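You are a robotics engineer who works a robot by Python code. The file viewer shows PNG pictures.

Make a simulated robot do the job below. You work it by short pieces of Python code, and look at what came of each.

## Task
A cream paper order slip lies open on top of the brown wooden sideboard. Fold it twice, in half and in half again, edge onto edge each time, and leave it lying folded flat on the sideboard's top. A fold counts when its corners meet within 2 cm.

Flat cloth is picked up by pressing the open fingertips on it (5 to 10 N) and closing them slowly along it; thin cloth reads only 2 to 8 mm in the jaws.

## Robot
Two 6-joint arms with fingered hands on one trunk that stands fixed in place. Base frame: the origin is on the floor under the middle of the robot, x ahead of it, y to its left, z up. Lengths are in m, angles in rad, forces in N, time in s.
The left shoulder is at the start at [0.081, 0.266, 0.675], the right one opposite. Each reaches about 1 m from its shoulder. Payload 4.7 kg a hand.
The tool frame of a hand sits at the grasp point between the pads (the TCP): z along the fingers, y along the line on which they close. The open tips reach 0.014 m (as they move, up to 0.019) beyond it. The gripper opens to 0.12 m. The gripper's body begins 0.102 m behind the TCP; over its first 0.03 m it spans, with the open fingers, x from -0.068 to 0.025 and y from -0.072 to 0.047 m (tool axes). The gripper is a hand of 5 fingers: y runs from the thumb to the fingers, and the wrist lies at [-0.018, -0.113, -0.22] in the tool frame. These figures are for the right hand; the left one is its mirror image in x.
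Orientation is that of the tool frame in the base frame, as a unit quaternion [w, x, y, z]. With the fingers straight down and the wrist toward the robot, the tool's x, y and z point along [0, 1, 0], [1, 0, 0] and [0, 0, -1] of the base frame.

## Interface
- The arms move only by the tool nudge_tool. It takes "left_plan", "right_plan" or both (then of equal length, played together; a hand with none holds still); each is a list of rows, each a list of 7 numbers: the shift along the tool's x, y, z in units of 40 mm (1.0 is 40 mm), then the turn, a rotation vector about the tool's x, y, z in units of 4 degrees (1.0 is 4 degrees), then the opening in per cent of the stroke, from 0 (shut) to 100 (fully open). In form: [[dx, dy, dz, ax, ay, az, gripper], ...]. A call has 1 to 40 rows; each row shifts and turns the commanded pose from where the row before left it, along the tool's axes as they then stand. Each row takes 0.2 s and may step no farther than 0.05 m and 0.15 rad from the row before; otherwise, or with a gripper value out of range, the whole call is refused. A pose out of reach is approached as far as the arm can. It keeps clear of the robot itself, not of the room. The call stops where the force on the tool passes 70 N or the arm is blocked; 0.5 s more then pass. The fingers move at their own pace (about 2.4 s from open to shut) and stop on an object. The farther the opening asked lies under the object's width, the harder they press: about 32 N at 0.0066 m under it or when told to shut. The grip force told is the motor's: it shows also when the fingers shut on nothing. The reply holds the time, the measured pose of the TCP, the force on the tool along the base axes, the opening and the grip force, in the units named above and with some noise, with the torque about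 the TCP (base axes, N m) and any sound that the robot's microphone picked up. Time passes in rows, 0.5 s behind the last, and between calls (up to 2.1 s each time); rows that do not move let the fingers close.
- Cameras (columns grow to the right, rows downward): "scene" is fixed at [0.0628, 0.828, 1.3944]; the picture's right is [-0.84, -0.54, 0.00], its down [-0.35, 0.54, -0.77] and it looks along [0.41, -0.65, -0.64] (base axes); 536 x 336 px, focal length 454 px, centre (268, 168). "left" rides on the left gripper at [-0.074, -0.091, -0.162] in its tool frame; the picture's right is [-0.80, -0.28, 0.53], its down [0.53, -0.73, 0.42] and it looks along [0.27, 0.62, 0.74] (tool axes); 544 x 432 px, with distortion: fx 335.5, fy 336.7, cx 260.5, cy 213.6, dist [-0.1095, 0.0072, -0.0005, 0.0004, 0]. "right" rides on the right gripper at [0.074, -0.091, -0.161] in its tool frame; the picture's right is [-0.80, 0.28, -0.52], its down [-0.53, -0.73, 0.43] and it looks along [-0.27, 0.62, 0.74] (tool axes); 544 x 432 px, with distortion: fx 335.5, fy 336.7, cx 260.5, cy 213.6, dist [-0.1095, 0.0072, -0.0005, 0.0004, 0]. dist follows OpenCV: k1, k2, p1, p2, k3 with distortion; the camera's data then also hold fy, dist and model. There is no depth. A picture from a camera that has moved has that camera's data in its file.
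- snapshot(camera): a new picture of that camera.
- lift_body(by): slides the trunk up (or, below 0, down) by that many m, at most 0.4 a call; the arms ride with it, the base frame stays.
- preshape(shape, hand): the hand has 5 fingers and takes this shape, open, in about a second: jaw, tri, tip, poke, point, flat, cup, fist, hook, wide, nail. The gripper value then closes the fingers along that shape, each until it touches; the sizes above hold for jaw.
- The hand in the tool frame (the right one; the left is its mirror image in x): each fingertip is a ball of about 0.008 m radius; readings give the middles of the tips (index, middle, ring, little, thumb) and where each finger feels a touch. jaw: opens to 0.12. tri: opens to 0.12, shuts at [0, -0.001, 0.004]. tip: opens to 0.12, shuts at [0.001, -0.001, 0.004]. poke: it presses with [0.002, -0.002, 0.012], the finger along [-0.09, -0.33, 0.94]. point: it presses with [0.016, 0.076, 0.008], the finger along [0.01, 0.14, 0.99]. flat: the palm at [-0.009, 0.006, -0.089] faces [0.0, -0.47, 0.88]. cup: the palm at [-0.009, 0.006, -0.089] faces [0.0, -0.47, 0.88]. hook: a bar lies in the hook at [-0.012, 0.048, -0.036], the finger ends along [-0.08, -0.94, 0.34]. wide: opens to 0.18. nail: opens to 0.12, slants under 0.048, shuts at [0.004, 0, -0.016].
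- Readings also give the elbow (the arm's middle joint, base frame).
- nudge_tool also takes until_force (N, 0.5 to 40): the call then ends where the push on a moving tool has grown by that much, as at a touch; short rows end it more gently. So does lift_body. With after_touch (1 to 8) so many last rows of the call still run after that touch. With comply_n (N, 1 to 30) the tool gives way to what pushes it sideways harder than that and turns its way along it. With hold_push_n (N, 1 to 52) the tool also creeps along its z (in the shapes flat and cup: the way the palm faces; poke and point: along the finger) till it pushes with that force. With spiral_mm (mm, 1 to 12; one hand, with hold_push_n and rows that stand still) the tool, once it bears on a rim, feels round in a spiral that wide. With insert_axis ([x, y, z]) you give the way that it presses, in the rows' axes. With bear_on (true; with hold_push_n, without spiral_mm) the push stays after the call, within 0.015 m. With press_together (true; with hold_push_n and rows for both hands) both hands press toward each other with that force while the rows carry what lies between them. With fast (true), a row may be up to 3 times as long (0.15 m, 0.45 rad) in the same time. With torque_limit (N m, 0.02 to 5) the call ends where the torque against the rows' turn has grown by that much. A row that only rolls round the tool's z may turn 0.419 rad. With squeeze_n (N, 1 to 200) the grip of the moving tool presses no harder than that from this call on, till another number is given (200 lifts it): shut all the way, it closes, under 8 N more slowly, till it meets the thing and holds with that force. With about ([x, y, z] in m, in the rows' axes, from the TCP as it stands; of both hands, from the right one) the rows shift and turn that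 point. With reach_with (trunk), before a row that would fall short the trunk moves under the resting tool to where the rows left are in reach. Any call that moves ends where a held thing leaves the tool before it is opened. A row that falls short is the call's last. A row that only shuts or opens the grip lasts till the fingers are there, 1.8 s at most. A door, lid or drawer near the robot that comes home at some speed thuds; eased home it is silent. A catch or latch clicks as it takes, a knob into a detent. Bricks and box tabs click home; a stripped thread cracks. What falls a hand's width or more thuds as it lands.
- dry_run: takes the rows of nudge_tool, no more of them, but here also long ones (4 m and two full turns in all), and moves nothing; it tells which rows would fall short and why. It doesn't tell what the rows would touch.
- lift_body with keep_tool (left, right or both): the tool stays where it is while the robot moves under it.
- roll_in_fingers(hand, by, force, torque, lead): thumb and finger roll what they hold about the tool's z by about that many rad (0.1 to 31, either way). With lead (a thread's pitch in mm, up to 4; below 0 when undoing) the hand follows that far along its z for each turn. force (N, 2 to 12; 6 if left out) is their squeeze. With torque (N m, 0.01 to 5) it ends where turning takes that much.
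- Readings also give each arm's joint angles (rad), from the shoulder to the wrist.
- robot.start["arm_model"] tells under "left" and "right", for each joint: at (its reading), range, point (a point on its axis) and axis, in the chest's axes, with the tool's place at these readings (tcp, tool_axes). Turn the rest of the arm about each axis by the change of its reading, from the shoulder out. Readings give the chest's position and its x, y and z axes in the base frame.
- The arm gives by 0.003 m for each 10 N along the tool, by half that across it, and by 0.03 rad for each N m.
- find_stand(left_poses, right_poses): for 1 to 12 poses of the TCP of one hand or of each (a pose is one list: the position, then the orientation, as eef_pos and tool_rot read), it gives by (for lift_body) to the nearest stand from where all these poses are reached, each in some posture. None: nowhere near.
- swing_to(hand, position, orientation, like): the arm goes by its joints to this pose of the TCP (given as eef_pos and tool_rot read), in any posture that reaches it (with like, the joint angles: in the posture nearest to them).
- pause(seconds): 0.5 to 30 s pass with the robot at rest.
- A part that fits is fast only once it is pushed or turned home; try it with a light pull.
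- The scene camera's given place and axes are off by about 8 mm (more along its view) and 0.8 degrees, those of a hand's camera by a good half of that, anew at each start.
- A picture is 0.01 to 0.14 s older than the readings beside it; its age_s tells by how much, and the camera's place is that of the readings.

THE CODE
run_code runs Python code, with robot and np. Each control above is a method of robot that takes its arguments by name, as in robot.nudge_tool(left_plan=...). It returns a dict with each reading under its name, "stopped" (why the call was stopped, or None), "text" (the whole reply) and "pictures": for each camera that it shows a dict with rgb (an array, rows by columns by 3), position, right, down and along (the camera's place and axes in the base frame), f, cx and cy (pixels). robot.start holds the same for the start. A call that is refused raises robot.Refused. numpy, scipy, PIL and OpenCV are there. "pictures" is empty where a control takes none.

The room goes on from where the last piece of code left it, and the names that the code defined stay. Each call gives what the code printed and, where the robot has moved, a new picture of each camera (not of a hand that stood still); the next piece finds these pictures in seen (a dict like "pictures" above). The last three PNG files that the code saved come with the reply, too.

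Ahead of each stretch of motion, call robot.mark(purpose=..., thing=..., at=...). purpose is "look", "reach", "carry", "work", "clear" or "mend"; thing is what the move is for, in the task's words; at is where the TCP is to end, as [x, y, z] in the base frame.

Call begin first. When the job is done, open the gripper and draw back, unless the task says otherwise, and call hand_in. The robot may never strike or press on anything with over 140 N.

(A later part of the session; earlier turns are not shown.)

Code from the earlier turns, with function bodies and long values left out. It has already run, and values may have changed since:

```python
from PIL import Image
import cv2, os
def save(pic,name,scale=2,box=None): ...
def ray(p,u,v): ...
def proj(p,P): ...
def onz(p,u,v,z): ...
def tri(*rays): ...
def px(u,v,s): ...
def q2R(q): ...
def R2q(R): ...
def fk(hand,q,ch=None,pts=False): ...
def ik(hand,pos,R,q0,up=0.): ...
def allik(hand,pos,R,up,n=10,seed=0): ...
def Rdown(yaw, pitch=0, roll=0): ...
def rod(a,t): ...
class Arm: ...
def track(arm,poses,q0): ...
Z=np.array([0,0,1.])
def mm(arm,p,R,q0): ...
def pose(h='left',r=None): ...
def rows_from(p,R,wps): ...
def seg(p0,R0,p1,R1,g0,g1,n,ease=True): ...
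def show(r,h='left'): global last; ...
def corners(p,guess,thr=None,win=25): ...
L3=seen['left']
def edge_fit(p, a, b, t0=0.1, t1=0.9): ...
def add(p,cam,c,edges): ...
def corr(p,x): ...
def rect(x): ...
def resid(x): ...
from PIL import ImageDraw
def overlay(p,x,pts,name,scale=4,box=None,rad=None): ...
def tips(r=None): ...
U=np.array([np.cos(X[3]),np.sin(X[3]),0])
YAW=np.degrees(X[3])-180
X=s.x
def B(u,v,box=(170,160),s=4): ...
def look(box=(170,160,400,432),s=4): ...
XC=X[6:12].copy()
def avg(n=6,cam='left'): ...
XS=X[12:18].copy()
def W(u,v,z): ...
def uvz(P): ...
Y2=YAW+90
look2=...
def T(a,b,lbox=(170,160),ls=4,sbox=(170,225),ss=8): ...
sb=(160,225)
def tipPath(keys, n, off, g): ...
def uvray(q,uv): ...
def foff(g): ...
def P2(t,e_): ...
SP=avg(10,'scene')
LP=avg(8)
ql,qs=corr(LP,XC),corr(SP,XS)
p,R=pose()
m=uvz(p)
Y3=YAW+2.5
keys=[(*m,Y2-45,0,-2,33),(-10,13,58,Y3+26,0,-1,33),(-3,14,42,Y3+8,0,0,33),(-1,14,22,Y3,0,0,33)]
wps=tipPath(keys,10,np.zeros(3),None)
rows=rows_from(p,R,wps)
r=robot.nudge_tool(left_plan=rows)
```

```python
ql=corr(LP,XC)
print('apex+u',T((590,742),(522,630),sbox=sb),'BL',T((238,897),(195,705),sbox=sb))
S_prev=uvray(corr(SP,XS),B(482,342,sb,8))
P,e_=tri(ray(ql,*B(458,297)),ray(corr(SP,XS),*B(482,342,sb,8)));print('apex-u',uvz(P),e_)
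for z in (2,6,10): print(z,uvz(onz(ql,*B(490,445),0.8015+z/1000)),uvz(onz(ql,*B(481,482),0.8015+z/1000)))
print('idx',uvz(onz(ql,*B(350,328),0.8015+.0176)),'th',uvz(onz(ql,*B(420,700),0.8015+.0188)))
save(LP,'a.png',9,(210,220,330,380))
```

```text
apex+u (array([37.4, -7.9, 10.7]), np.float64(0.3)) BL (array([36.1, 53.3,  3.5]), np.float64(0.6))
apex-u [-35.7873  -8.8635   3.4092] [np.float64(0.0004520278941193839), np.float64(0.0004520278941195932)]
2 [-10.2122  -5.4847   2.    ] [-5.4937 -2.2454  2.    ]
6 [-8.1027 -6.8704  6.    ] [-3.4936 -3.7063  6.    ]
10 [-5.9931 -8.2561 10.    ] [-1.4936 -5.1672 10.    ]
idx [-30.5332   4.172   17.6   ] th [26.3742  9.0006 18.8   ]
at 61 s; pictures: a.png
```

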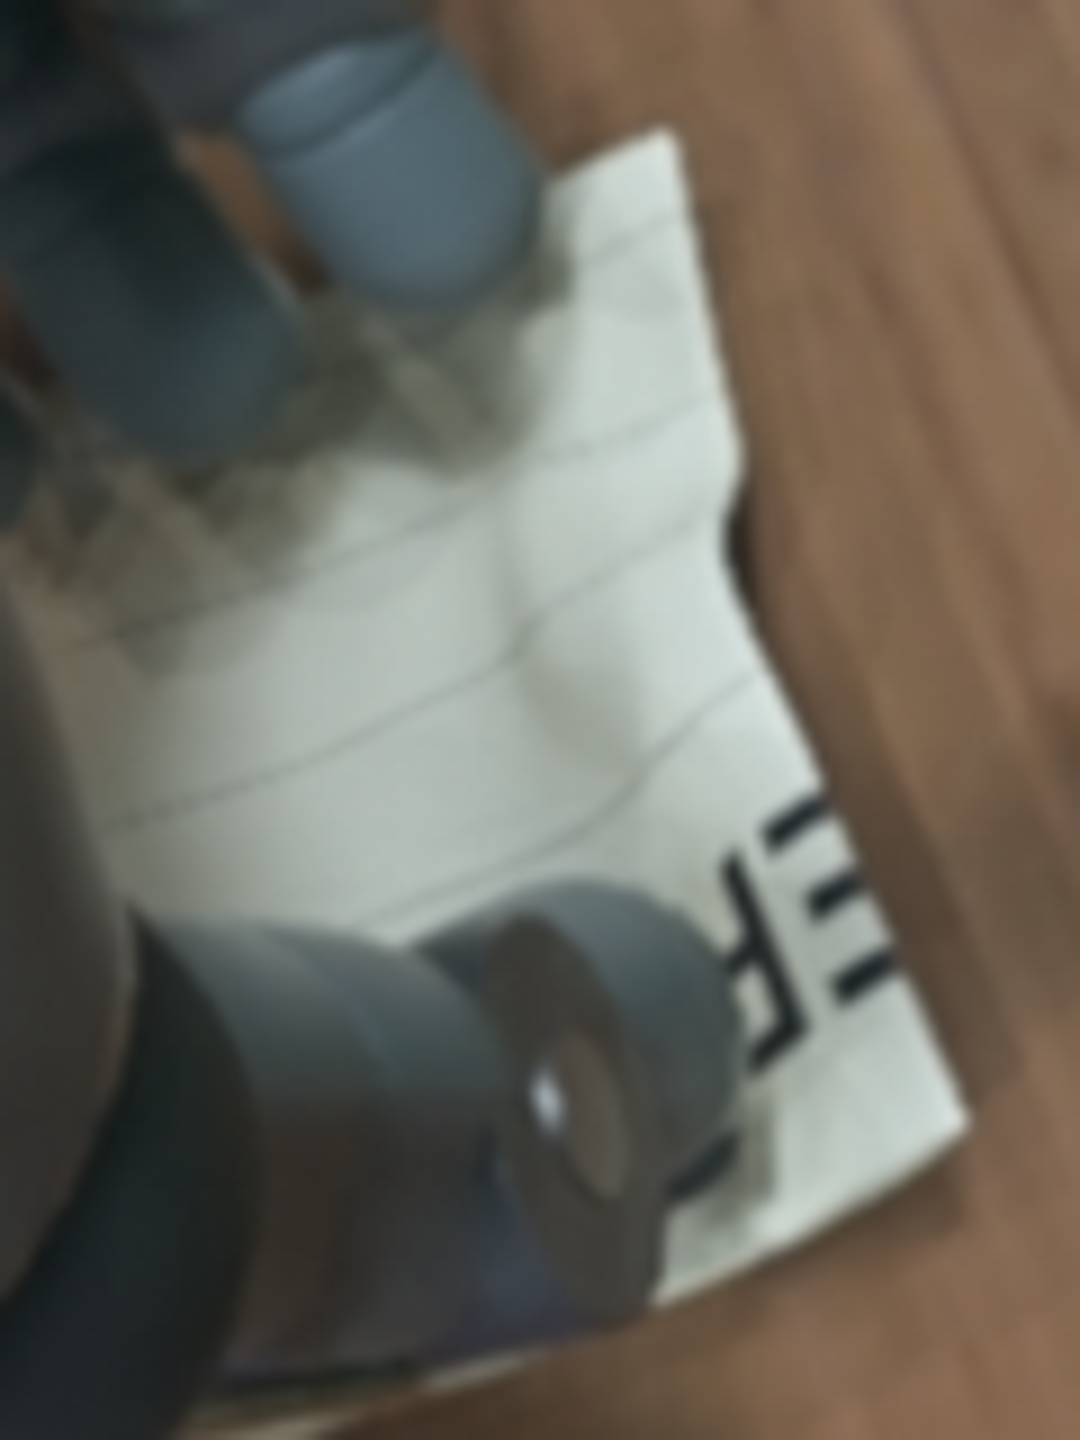

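```python
p,R=pose()
robot.mark(purpose='work',thing='order slip, second fold',at=W(0.3,13,12).tolist())
r=robot.nudge_tool(left_plan=rows_from(p,R,seg(p,R,p+0.002*U-0.007*Z,R,33,33,3)));last=r
rows=[[0,0,0,0,0,0,33]]*6+[[0,0,0,0,0,0,g] for g in (30,27.5,25,22.5)]
r=robot.nudge_tool(left_plan=rows,hold_push_n=7,bear_on=True);show(r);print([uvz(t) for t in tips()])
look2(sbox=sb+(290,336));save(LP,'a.png',8,(205,215,335,375))
```

```text
t 64.6 stopped None
   left_eef_pos: [0.376, 0.5276, 0.8148]
   left_tool_rot: [0.001, 0.917, 0.4, 0.0]
   left_ft_force: [2.8, 0.0, 10.6]
   left_mean force: [0.53, -0.42, 6.3]
   left_still pressing with: 7
   left_ft_torque: [-0.01, 0.03, 0.02]
   left_finger_gap: 0.0258
   left_grasp_force: 0.2
   left_shape: jaw
   left_fingertips: [[-0.0069, 0.0204, 0.0052], [0.0132, 0.022, 0.0052], [0.0329, 0.0235, -0.0006], [0.0494, 0.0251, -0.0141], [0.0007, -0.0206, 0.0032]]
   left_touch: [[-0.012, 0.0208, 0.0153], -, -, -, [-0.004, -0.0244, 0.0135]]
   left_joint angles: [-0.333, 0.981, 0.0, 1.792, 1.442, -0.901, -0.878]
   left_elbow: [-0.0147, 0.6207, 1.1179]
   left joints allow a turn about the tool's z of: [1.396, -2.443]
   trunk travel left (down, up): [-0.823, 0.117]
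   chest position: [0.0034, 0.0023, 1.3456]
[array([-23.5061,   6.4466,   8.1429]), array([-24.1803,  26.5989,   8.1298]), array([-24.7622,  46.3511,  13.9168]), array([-25.5767,  62.9169,  27.4065]), array([17.8037, 12.1549, 10.0617])]
at 65 s; pictures: scene, left, b.png, a.png
```

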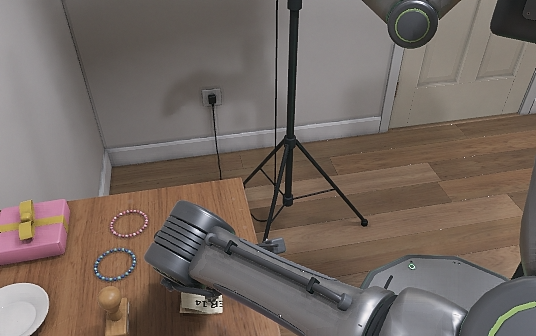

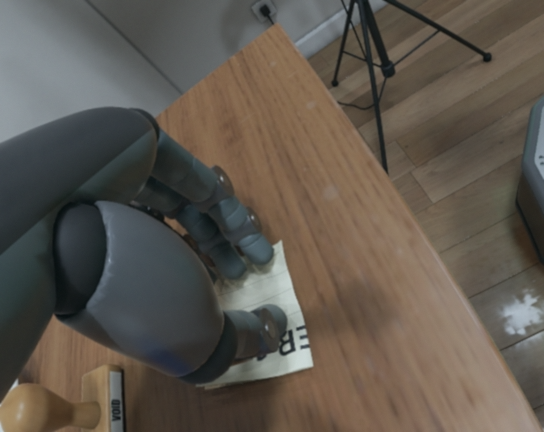

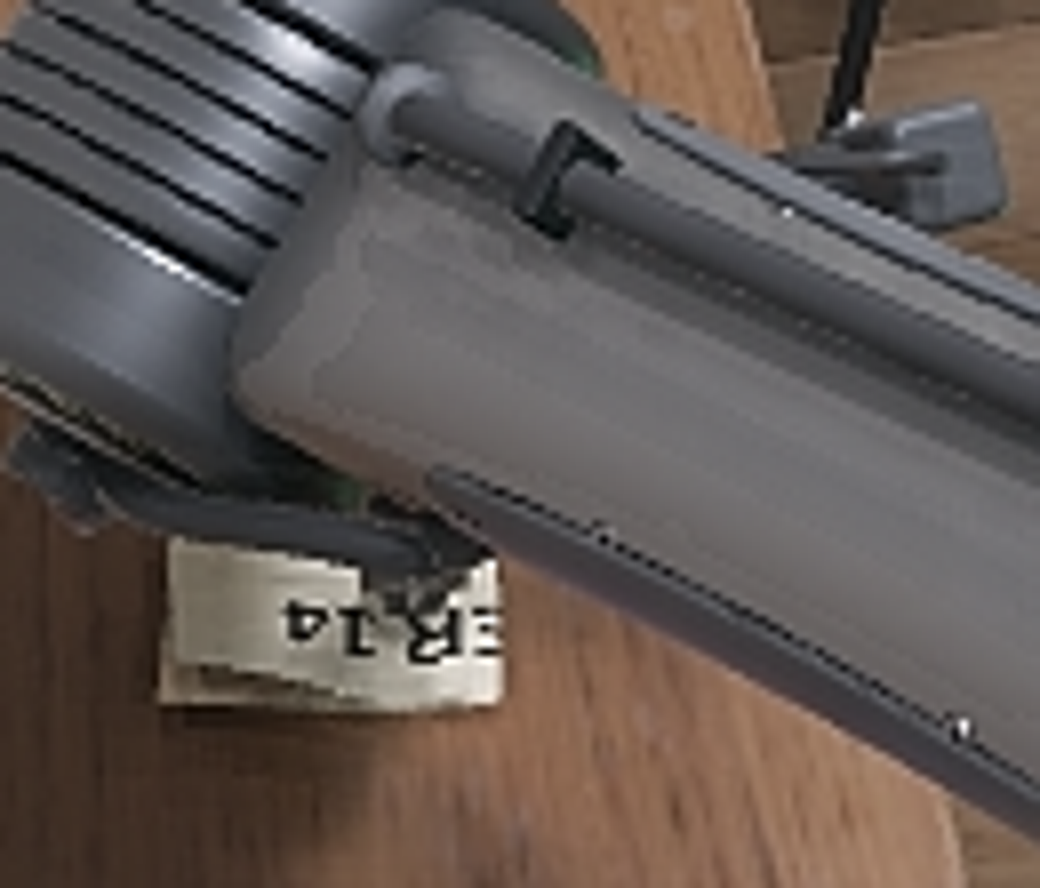

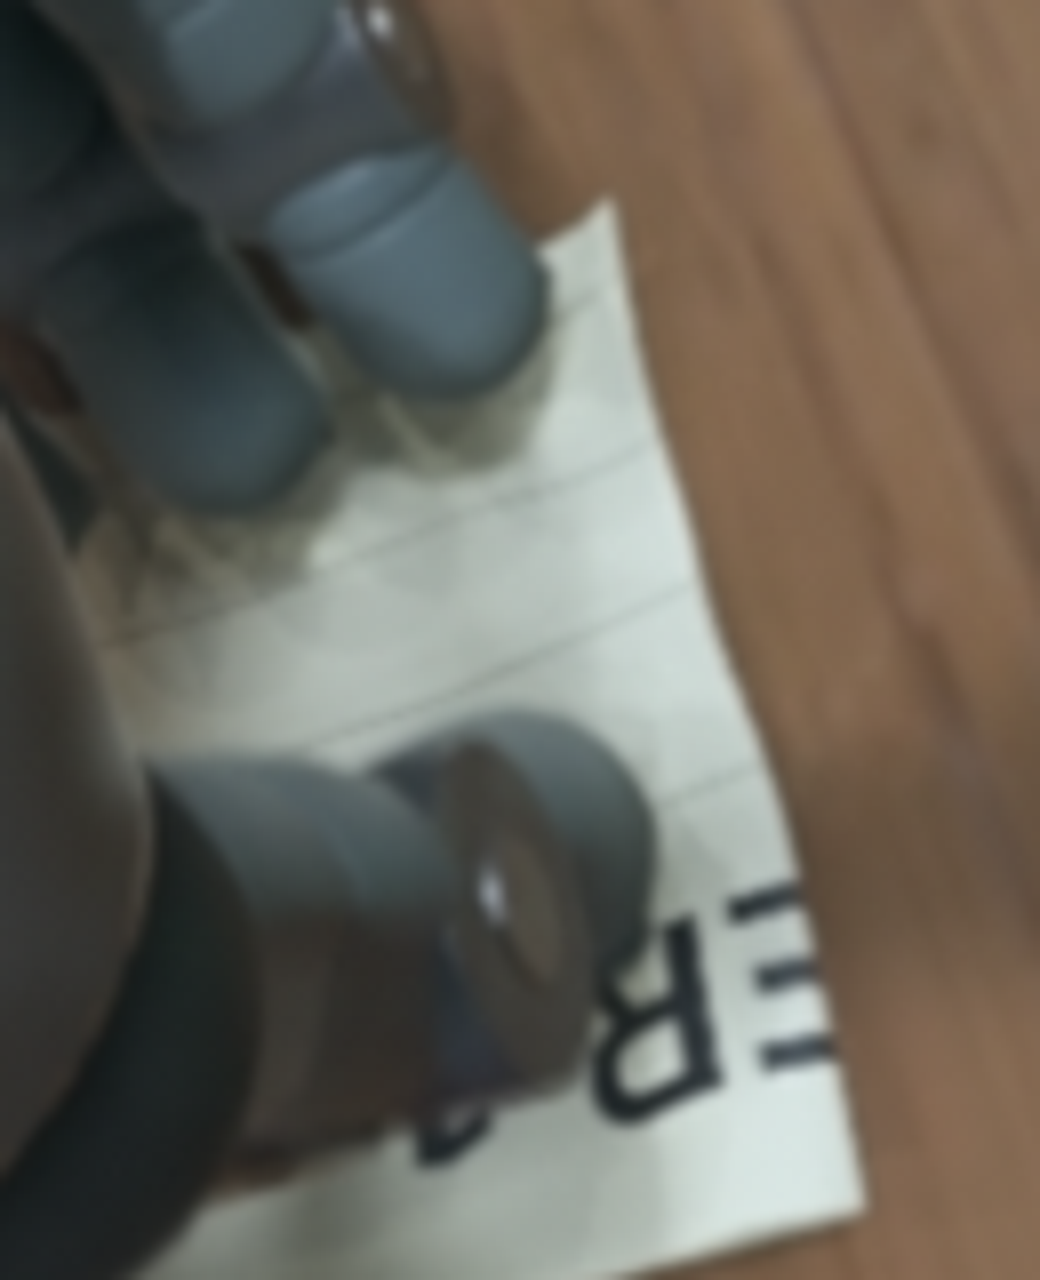

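```python
ql,qs=corr(LP,XC),corr(SP,XS);lb=(205,215)
print('apex+u',T((865,1208),(500,704),lbox=lb,ls=8,sbox=sb))
for z in (1.5,4,7): print(z,'apex-u',uvz(onz(ql,*B(610,198,lb,8),0.8015+z/1000)),'BL',uvz(onz(qs,*B(162,700,sb,8),0.8015+z/1000)))
print('idx',uvz(onz(ql,*B(445,300,lb,8),0.8015+.008)),'th',uvz(onz(ql,*B(520,845,lb,8),0.8015+.010)))
for pt in ((632,300),(655,415),(700,585),(755,735),(800,885),(840,1060)): print(uvz(onz(ql,*B(*pt,lb,8),0.8035)))
```

```text
apex+u (array([45.5, -1.7,  1.2]), np.float64(0.1))
1.5 apex-u [-28.9258  -7.2488   1.5   ] BL [31.8258 59.6712  1.5   ]
4 apex-u [-27.2558  -8.1225   4.    ] BL [33.5162 59.441   4.    ]
7 apex-u [-25.2518  -9.171    7.    ] BL [35.5446 59.1648  7.    ]
idx [-23.8997   5.4738   8.    ] th [17.89   10.3472 10.    ]
[-19.7283  -6.4645   2.    ]
[-10.2881  -5.307    2.    ]
[ 3.2262 -4.4794  2.    ]
[14.8372 -4.8434  2.    ]
[25.4371 -4.5285  2.    ]
[36.7584 -3.3906  2.    ]
at 65 s; pictures: none, as the robot has not moved
```

```python
p,R=pose();m=uvz(p);Y4=YAW+5
keys=[(*m,Y3,0,0,22.5),(m[0],m[1],24,Y3,0,0,24),(m[0]+4,m[1]+4,30,Y3+1,0,0,38),(6,22,30,Y4,0,0,53)]
wps=tipPath(keys,7,np.zeros(3),None);rows=rows_from(p,R,wps)
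robot.mark(purpose='mend',thing='order slip, new grip at its edges',at=W(6,22,13).tolist())
r=robot.nudge_tool(left_plan=rows);show(r);print([uvz(t) for t in tips()])
look2(sbox=sb+(290,336));save(LP,'a.png',6,(195,195,355,415))
```

```text
t 66.7 stopped None
   left_eef_pos: [0.3748, 0.5424, 0.8275]
   left_tool_rot: [-0.001, 0.909, 0.417, -0.001]
   left_ft_force: [-0.1, -0.5, 0.3]
   left_ft_torque: [-0.01, -0.01, -0.01]
   left_finger_gap: 0.0608
   left_grasp_force: 0.1
   left_shape: jaw
   left_fingertips: [[-0.0083, 0.0397, 0.0049], [0.0126, 0.04, 0.0052], [0.0326, 0.0421, 0.0], [0.0499, 0.0429, -0.0139], [-0.0004, -0.0406, 0.0038]]
   left_joint angles: [-0.356, 1.035, 0.0, 1.806, 1.464, -0.859, -0.831]
   left_elbow: [-0.0163, 0.6311, 1.1403]
   left joints allow a turn about the tool's z of: [1.571, -2.269]
   trunk travel left (down, up): [-0.823, 0.117]
   chest position: [0.0029, 0.0023, 1.3464]
[array([-31.6449,  16.9586,  21.0029]), array([-30.1988,  37.8103,  20.6816]), array([-30.6357,  57.9221,  25.8563]), array([-30.0247,  75.2452,  39.7371]), array([49.0312, 18.1311, 22.3081])]
at 67 s; pictures: scene, left, b.png, a.png
```

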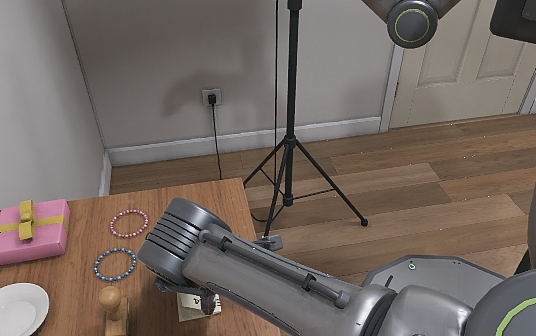

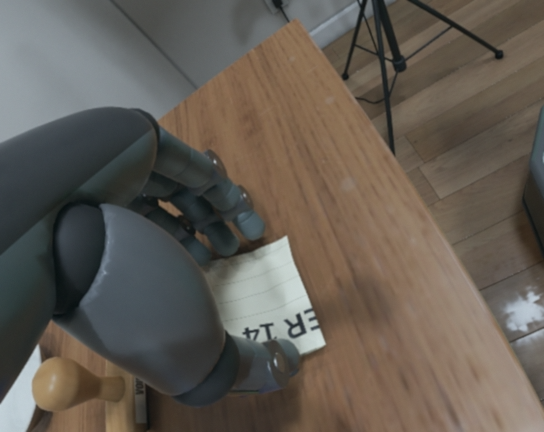

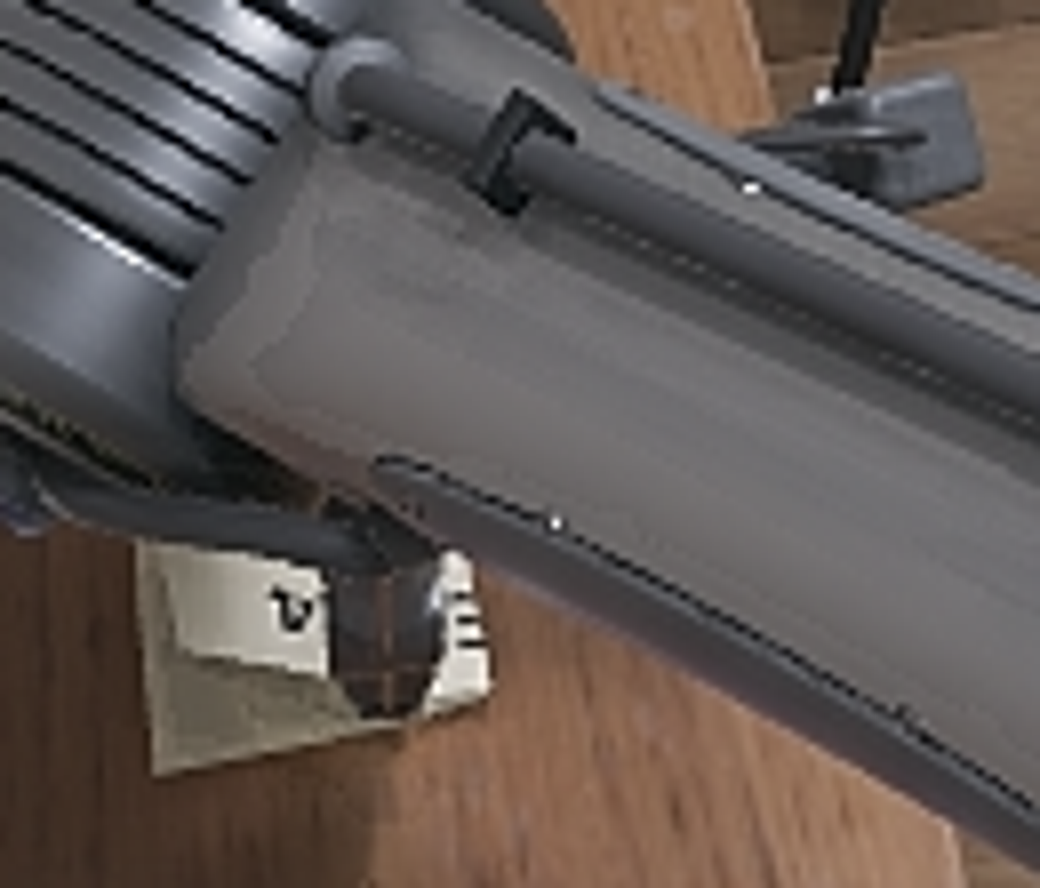

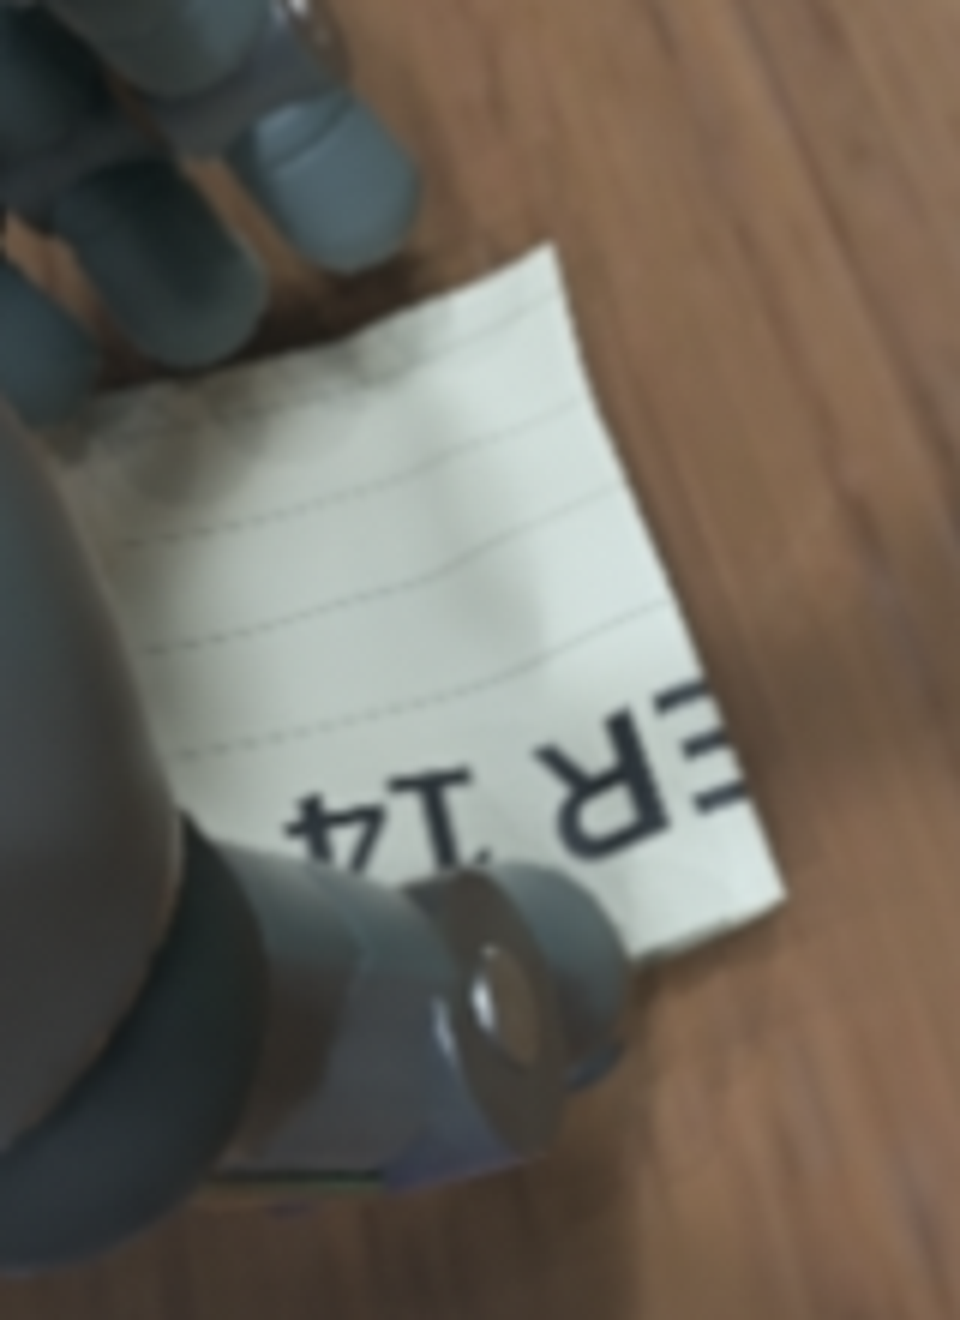

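```python
ql,qs=corr(LP,XC),corr(SP,XS);lb=(195,195)
a2=T((788,898),(492,690),lbox=lb,ls=6,sbox=sb);print('apex+u',a2)
for z in (1.5,4,7): print(z,'apex-u',uvz(onz(ql,*B(552,241,lb,6),0.8015+z/1000)),'BL',uvz(onz(qs,*B(154,775,sb,8),0.8015+z/1000)))
for z in (15,20,25,30): print(z,'TL',uvz(onz(qs,*B(180,645,sb,8),0.8015+z/1000)))
for pt in ((440,295),(340,340),(200,372),(90,398)): print([uvz(onz(ql,*B(*pt,lb,6),0.8015+z/1000)).round(1) for z in (2,7,12)])
print('idx',uvz(onz(ql,*B(345,195,lb,6),0.8015+.021)),'mid',uvz(onz(ql,*B(190,290,lb,6),0.8015+.021)),'th',uvz(onz(ql,*B(525,968,lb,6),0.8015+.0223)))
```

```text
apex+u (array([45.6, -0.9,  5.6]), np.float64(0.4))
1.5 apex-u [-28.5597   2.8147   1.5   ] BL [47.1995 61.9961  1.5   ]
4 apex-u [-26.9376   1.948    4.    ] BL [48.8254 61.7562  4.    ]
7 apex-u [-24.9909   0.9078   7.    ] BL [50.7764 61.4682  7.    ]
15 TL [30.0544 54.52   15.    ]
20 TL [33.5287 54.0932 20.    ]
25 TL [37.003  53.6664 25.    ]
30 TL [40.4773 53.2395 30.    ]
[array([-28.8,  17.1,   2. ]), array([-25.6,  15. ,   7. ]), array([-22.3,  12.9,  12. ])]
[array([-29.7,  30.6,   2. ]), array([-26.5,  28. ,   7. ]), array([-23.2,  25.5,  12. ])]
[array([-34.9,  49.6,   2. ]), array([-31.5,  46.6,   7. ]), array([-28.1,  43.5,  12. ])]
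[array([-39.2,  65.8,   2. ]), array([-35.7,  62.3,   7. ]), array([-32.1,  58.8,  12. ])]
idx [-33.0695  16.5171  21.    ] mid [-32.0199  37.3811  21.    ] th [47.4578 17.0266 22.3   ]
at 67 s; pictures: none, as the robot has not moved
```

```python
p,R=pose();Y5=YAW-1.5
robot.mark(purpose='work',thing='order slip, second fold',at=W(10.5,21,13).tolist())
m=uvz(p);keys=[(*m,Y4,0,0,53),(10,21,22,Y5+1,0,0,53),(10.5,21,15,Y5,0,0,53)]
r=robot.nudge_tool(left_plan=rows_from(p,R,tipPath(keys,5,np.zeros(3),None)));last=r;print([uvz(t) for t in tips()])
save(robot.snapshot(camera='left')['pictures']['left'],'c.png',6,(195,195,355,415))
rows=[[0,0,0,0,0,0,53]]*6+[[0,0,0,0,0,0,g] for g in (50,47.5,45,42.5,40)]
r=robot.nudge_tool(left_plan=rows,hold_push_n=11,bear_on=True);show(r);print([uvz(t) for t in tips()])
look2(sbox=sb+(290,336));save(LP,'a.png',6,(195,195,355,415))
```

```text
[array([-28.6241,  12.7661,  10.4137]), array([-29.4452,  33.6526,  10.1528]), array([-32.039 ,  53.5845,  15.3916]), array([-33.2591,  70.8335,  29.3243]), array([51.4549, 22.6632, 11.4695])]
t 71.9 stopped None
   left_eef_pos: [0.3753, 0.5418, 0.8129]
   left_tool_rot: [0.004, 0.93, 0.368, 0.001]
   left_ft_force: [3.4, -1.8, 10.6]
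   left_mean force: [0.66, -0.79, 10.07]
   left_still pressing with: 11
   left_ft_torque: [-0.25, -0.12, 0.05]
   left_finger_gap: 0.0406
   left_grasp_force: 2.3
   left_shape: jaw
   left_fingertips: [[-0.007, 0.0297, 0.0038], [0.0126, 0.0302, 0.0042], [0.0331, 0.0245, 0.0002], [0.0514, 0.0285, -0.0139], [-0.0011, -0.0224, 0.0021]]
   left_touch: [[-0.012, 0.0311, 0.0148], -, -, -, [-0.0057, -0.0247, 0.0136]]
   left_joint angles: [-0.323, 1.0, 0.0, 1.735, 1.536, -0.929, -1.016]
   left_elbow: [-0.0106, 0.625, 1.1242]
   left joints allow a turn about the tool's z of: [1.396, -2.443]
   trunk travel left (down, up): [-0.823, 0.117]
   chest position: [0.0036, 0.0015, 1.3458]
[array([-21.7423,  14.1706,   7.8505]), array([-22.6976,  33.7534,   7.4333]), array([-17.4397,  54.3844,  11.3644]), array([-21.7459,  72.6053,  25.4768]), array([30.2198, 21.2727,  9.1182])]
at 72 s; pictures: scene, left, c.png, b.png, a.png
```

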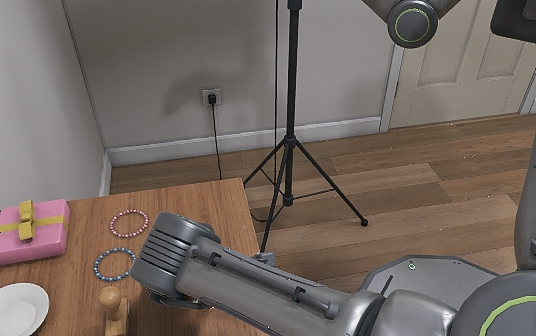

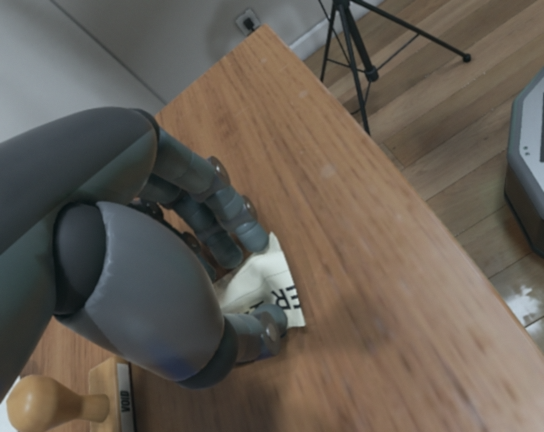

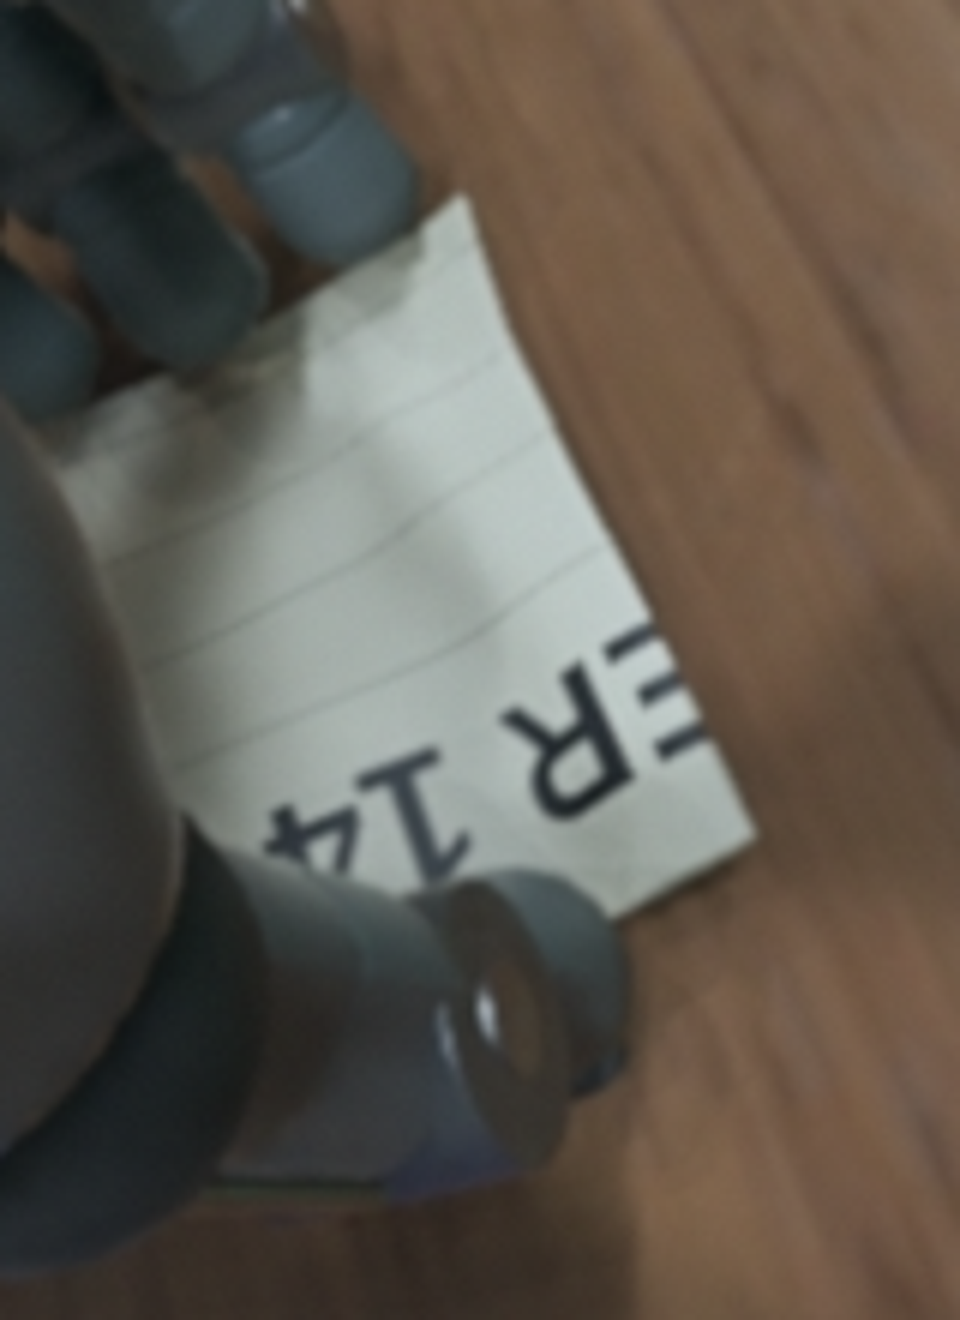

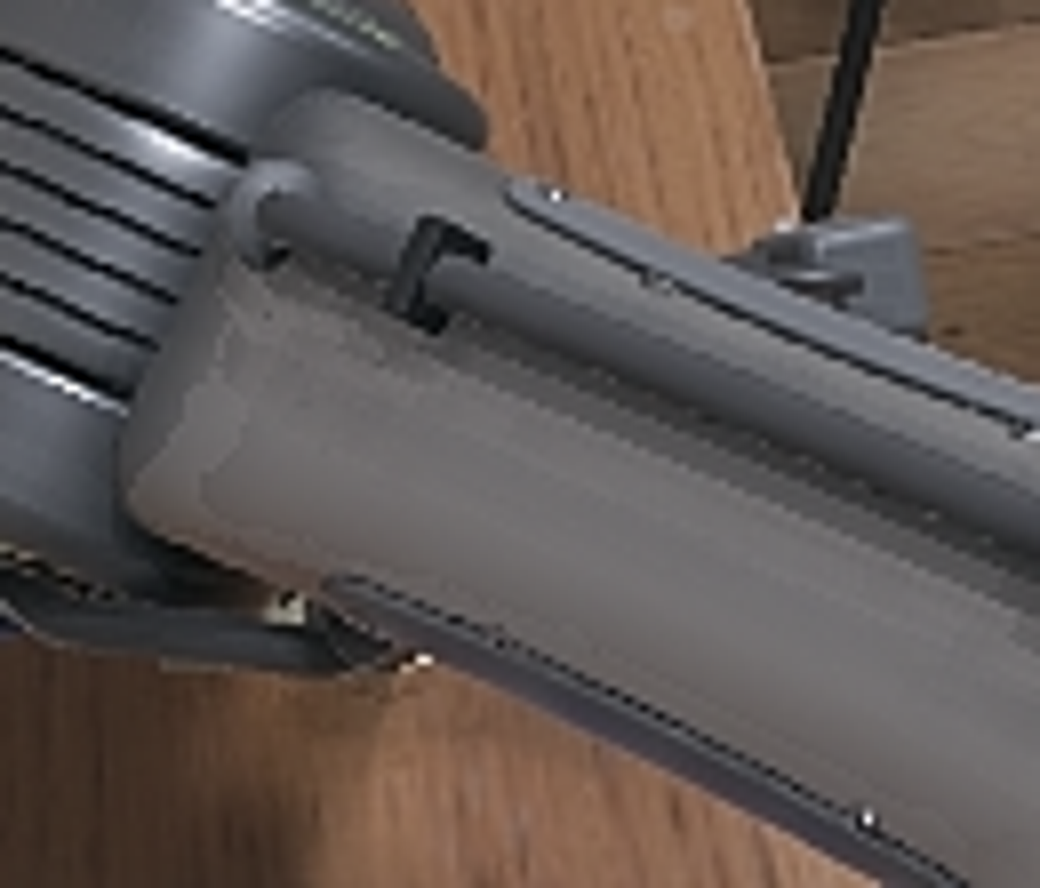

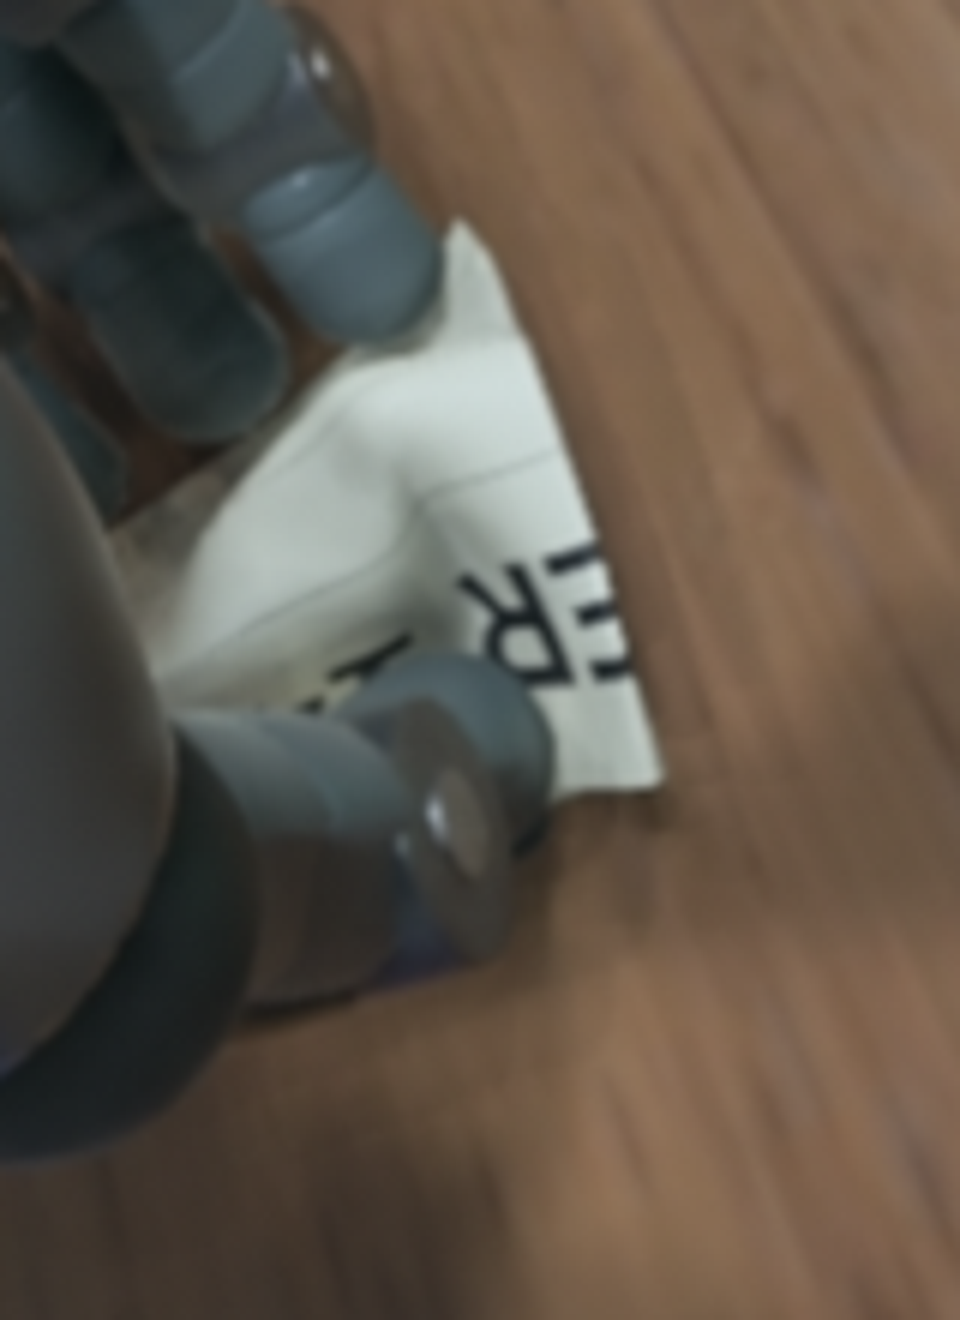

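```python
LP=avg(10);ql=corr(LP,XC)
im=LP['rgb'][220:345,205:325].astype(float).mean(2);im=np.clip((im-70)/(215-70),0,1)**1.6*255
Image.fromarray(im.astype(np.uint8)).resize((1200,1250),Image.LANCZOS).save('a.png')
for z in (1.5,5,9): print(z,'ends',uvz(onz(ql,*B(460,218,lb,6),0.8015+z/1000)),uvz(onz(ql,*B(662,780,lb,6),0.8015+z/1000)))
for nme,pt in (('l3',(530,338)),('l4',(555,452)),('E0',(595,545)),('E1',(630,672)),('bump',(350,395)),('valley',(420,497)),('far ridge',(190,590))):
    print(nme,[uvz(onz(ql,*B(*pt,lb,6),0.8015+z/1000)).round(1) for z in (5,12,19,26)])
```

```text
1.5 ends [-23.8745   1.1096   1.5   ] [38.6419  3.8287  1.5   ]
5 ends [-21.2285  -0.0355   5.    ] [39.9381  2.625   5.    ]
9 ends [-18.2044  -1.3441   9.    ] [41.4195  1.2493  9.    ]
l3 [array([-4.5, -1.9,  5. ]), array([ 0.1, -4.1, 12. ]), array([ 4.6, -6.3, 19. ]), array([ 9.2, -8.5, 26. ])]
l4 [array([7.6, 0.2, 5. ]), array([11.6, -2.1, 12. ]), array([15.7, -4.4, 19. ]), array([19.7, -6.7, 26. ])]
E0 [array([17.9,  0.1,  5. ]), array([21.5, -2.2, 12. ]), array([25.1, -4.5, 19. ]), array([28.6, -6.8, 26. ])]
E1 [array([30.1,  1.6,  5. ]), array([33.1, -0.8, 12. ]), array([36.2, -3.1, 19. ]), array([39.2, -5.5, 26. ])]
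bump [array([-10.3,  18. ,   5. ]), array([-5.5, 14.9, 12. ]), array([-0.7, 11.8, 19. ]), array([ 4.1,  8.7, 26. ])]
valley [array([ 4.1, 14.6,  5. ]), array([ 8.2, 11.6, 12. ]), array([12.4,  8.7, 19. ]), array([16.6,  5.8, 26. ])]
far ridge [array([-0.8, 41.8,  5. ]), array([ 3.6, 37.7, 12. ]), array([ 8. , 33.6, 19. ]), array([12.4, 29.4, 26. ])]
at 72 s; pictures: a.png
```

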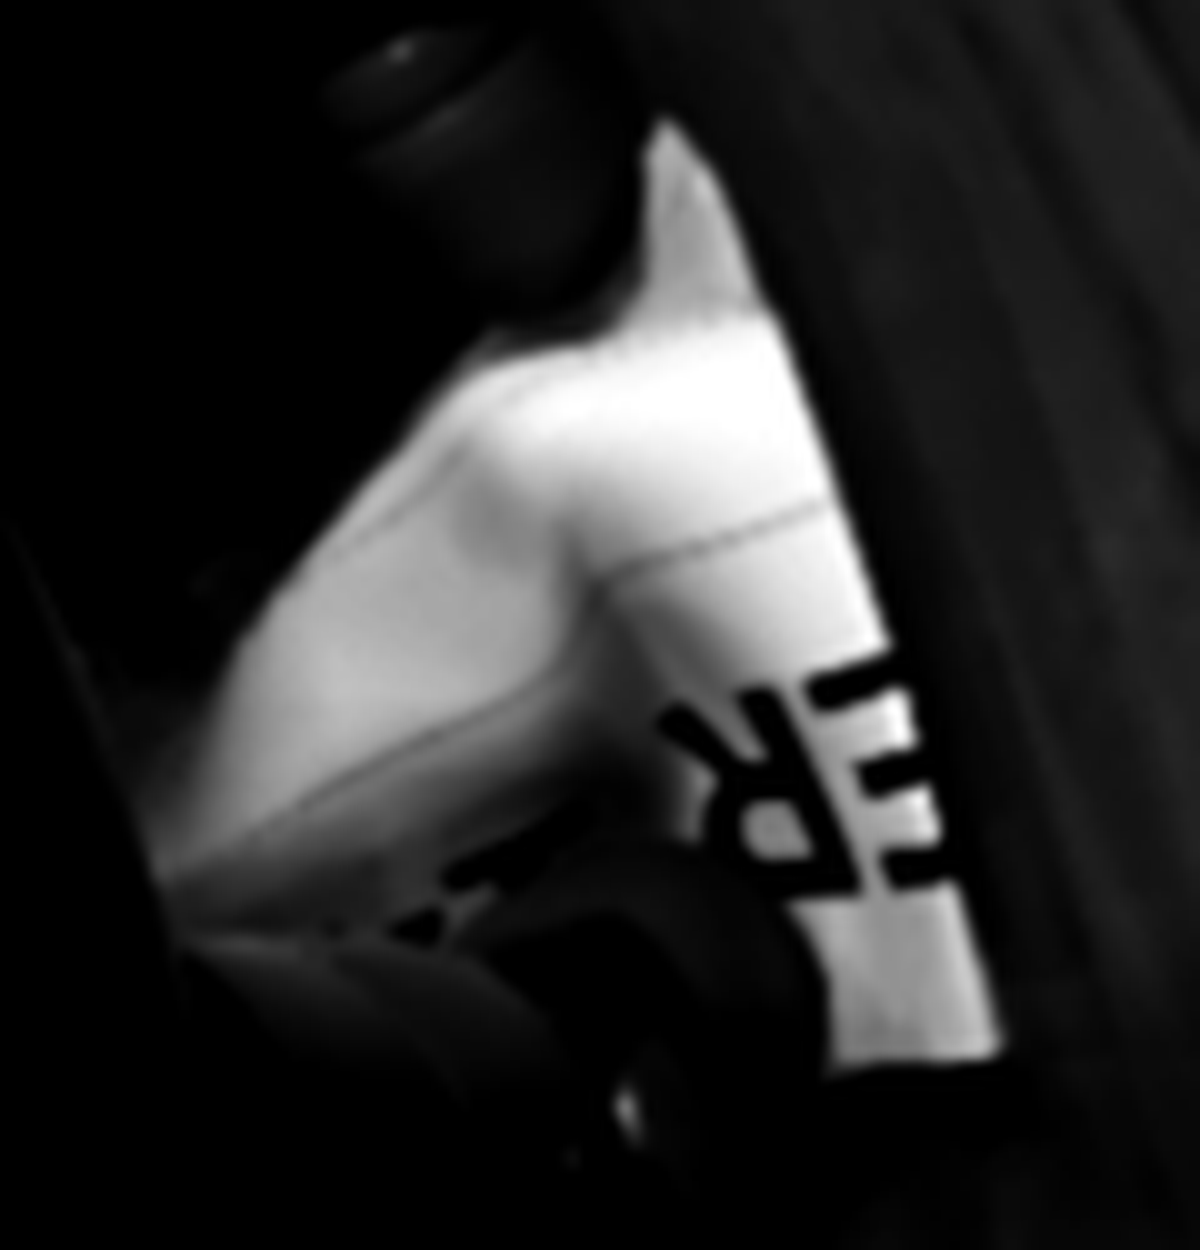

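```python
q=corr(L3,XC);Cn=rect(X[:6])
src=np.float32([proj(q,Cn[k]) for k in ('BL','TL','TR','BR')]);
gx,gy=np.meshgrid(np.arange(-5,133,0.125),np.arange(-5,81,0.125))
P=Cn['BR'][None,None]+gx[...,None]*(Cn['TR']-Cn['BR'])/127.4+(76-gy)[...,None]*(Cn['BL']-Cn['BR'])/75.8
def projN(p,P):
    d=P-np.array(p['position']);z=d@np.array(p['along']);x=d@np.array(p['right'])/z;y=d@np.array(p['down'])/z
    if 'dist' in p:
        k1,k2,p1,p2,k3=p['dist'];r2=x*x+y*y;s_=1+k1*r2+k2*r2*r2;x,y=x*s_,y*s_
    return (p['cx']+p['f']*x).astype(np.float32),(p['cy']+p.get('fy',p['f'])*y).astype(np.float32)
tex=cv2.remap(L3['rgb'],*projN(q,P),cv2.INTER_CUBIC);im=Image.fromarray(tex);d=ImageDraw.Draw(im)
for y in range(0,77,5): d.text((2,(76-y+5)*8-5),str(y),fill=(255,0,0));d.line([20,(76-y+5)*8,50,(76-y+5)*8],fill=(255,0,0))
for x in range(0,128,10): d.text(((x+5)*8,2),str(x),fill=(255,0,0));d.line([(x+5)*8,15,(x+5)*8,50],fill=(255,0,0))
im.save('c.png')
rows=[[0,0,0,0,0,0,g] for g in (38,35.5,33,30.5,28,26)]
r=robot.nudge_tool(left_plan=rows,hold_push_n=7,bear_on=True);show(r);print([uvz(t) for t in tips()])
def look3(box=(205,215,325,345),s=9):
    global LP,SP
    LP=avg(8);SP=avg(6,'scene');save(LP,'a.png',s,box)
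look3()
```

```text
t 74.7 stopped None
   left_eef_pos: [0.374, 0.5417, 0.8143]
   left_tool_rot: [0.002, 0.93, 0.367, 0.0]
   left_ft_force: [0.4, -1.1, 8.8]
   left_mean force: [0.92, -1.41, 7.42]
   left_still pressing with: 7
   left_ft_torque: [-0.1, 0.04, 0.02]
   left_finger_gap: 0.0288
   left_grasp_force: 0.2
   left_shape: jaw
   left_fingertips: [[-0.0075, 0.022, 0.0044], [0.0128, 0.0234, 0.0053], [0.0328, 0.0238, 0.001], [0.0505, 0.0279, -0.0145], [-0.0011, -0.0218, 0.0027]]
   left_touch: [[-0.0107, 0.0229, 0.0143], [0.0081, 0.0211, 0.0139], -, -, [-0.0039, -0.0254, 0.0142]]
   left_joint angles: [-0.321, 1.002, 0.0, 1.737, 1.529, -0.934, -1.011]
   left_elbow: [-0.0084, 0.6242, 1.1227]
   left joints allow a turn about the tool's z of: [1.396, -2.443]
   trunk travel left (down, up): [-0.823, 0.117]
   chest position: [0.0035, 0.0015, 1.3458]
[array([-13.1642,  12.8084,   8.4929]), array([-15.0731,  33.0657,   7.5683]), array([-15.9557,  53.0562,  11.8404]), array([-20.4386,  70.6727,  27.3296]), array([30.4686, 20.3007, 10.0205])]
at 75 s; pictures: scene, left, c.png, a.png
```

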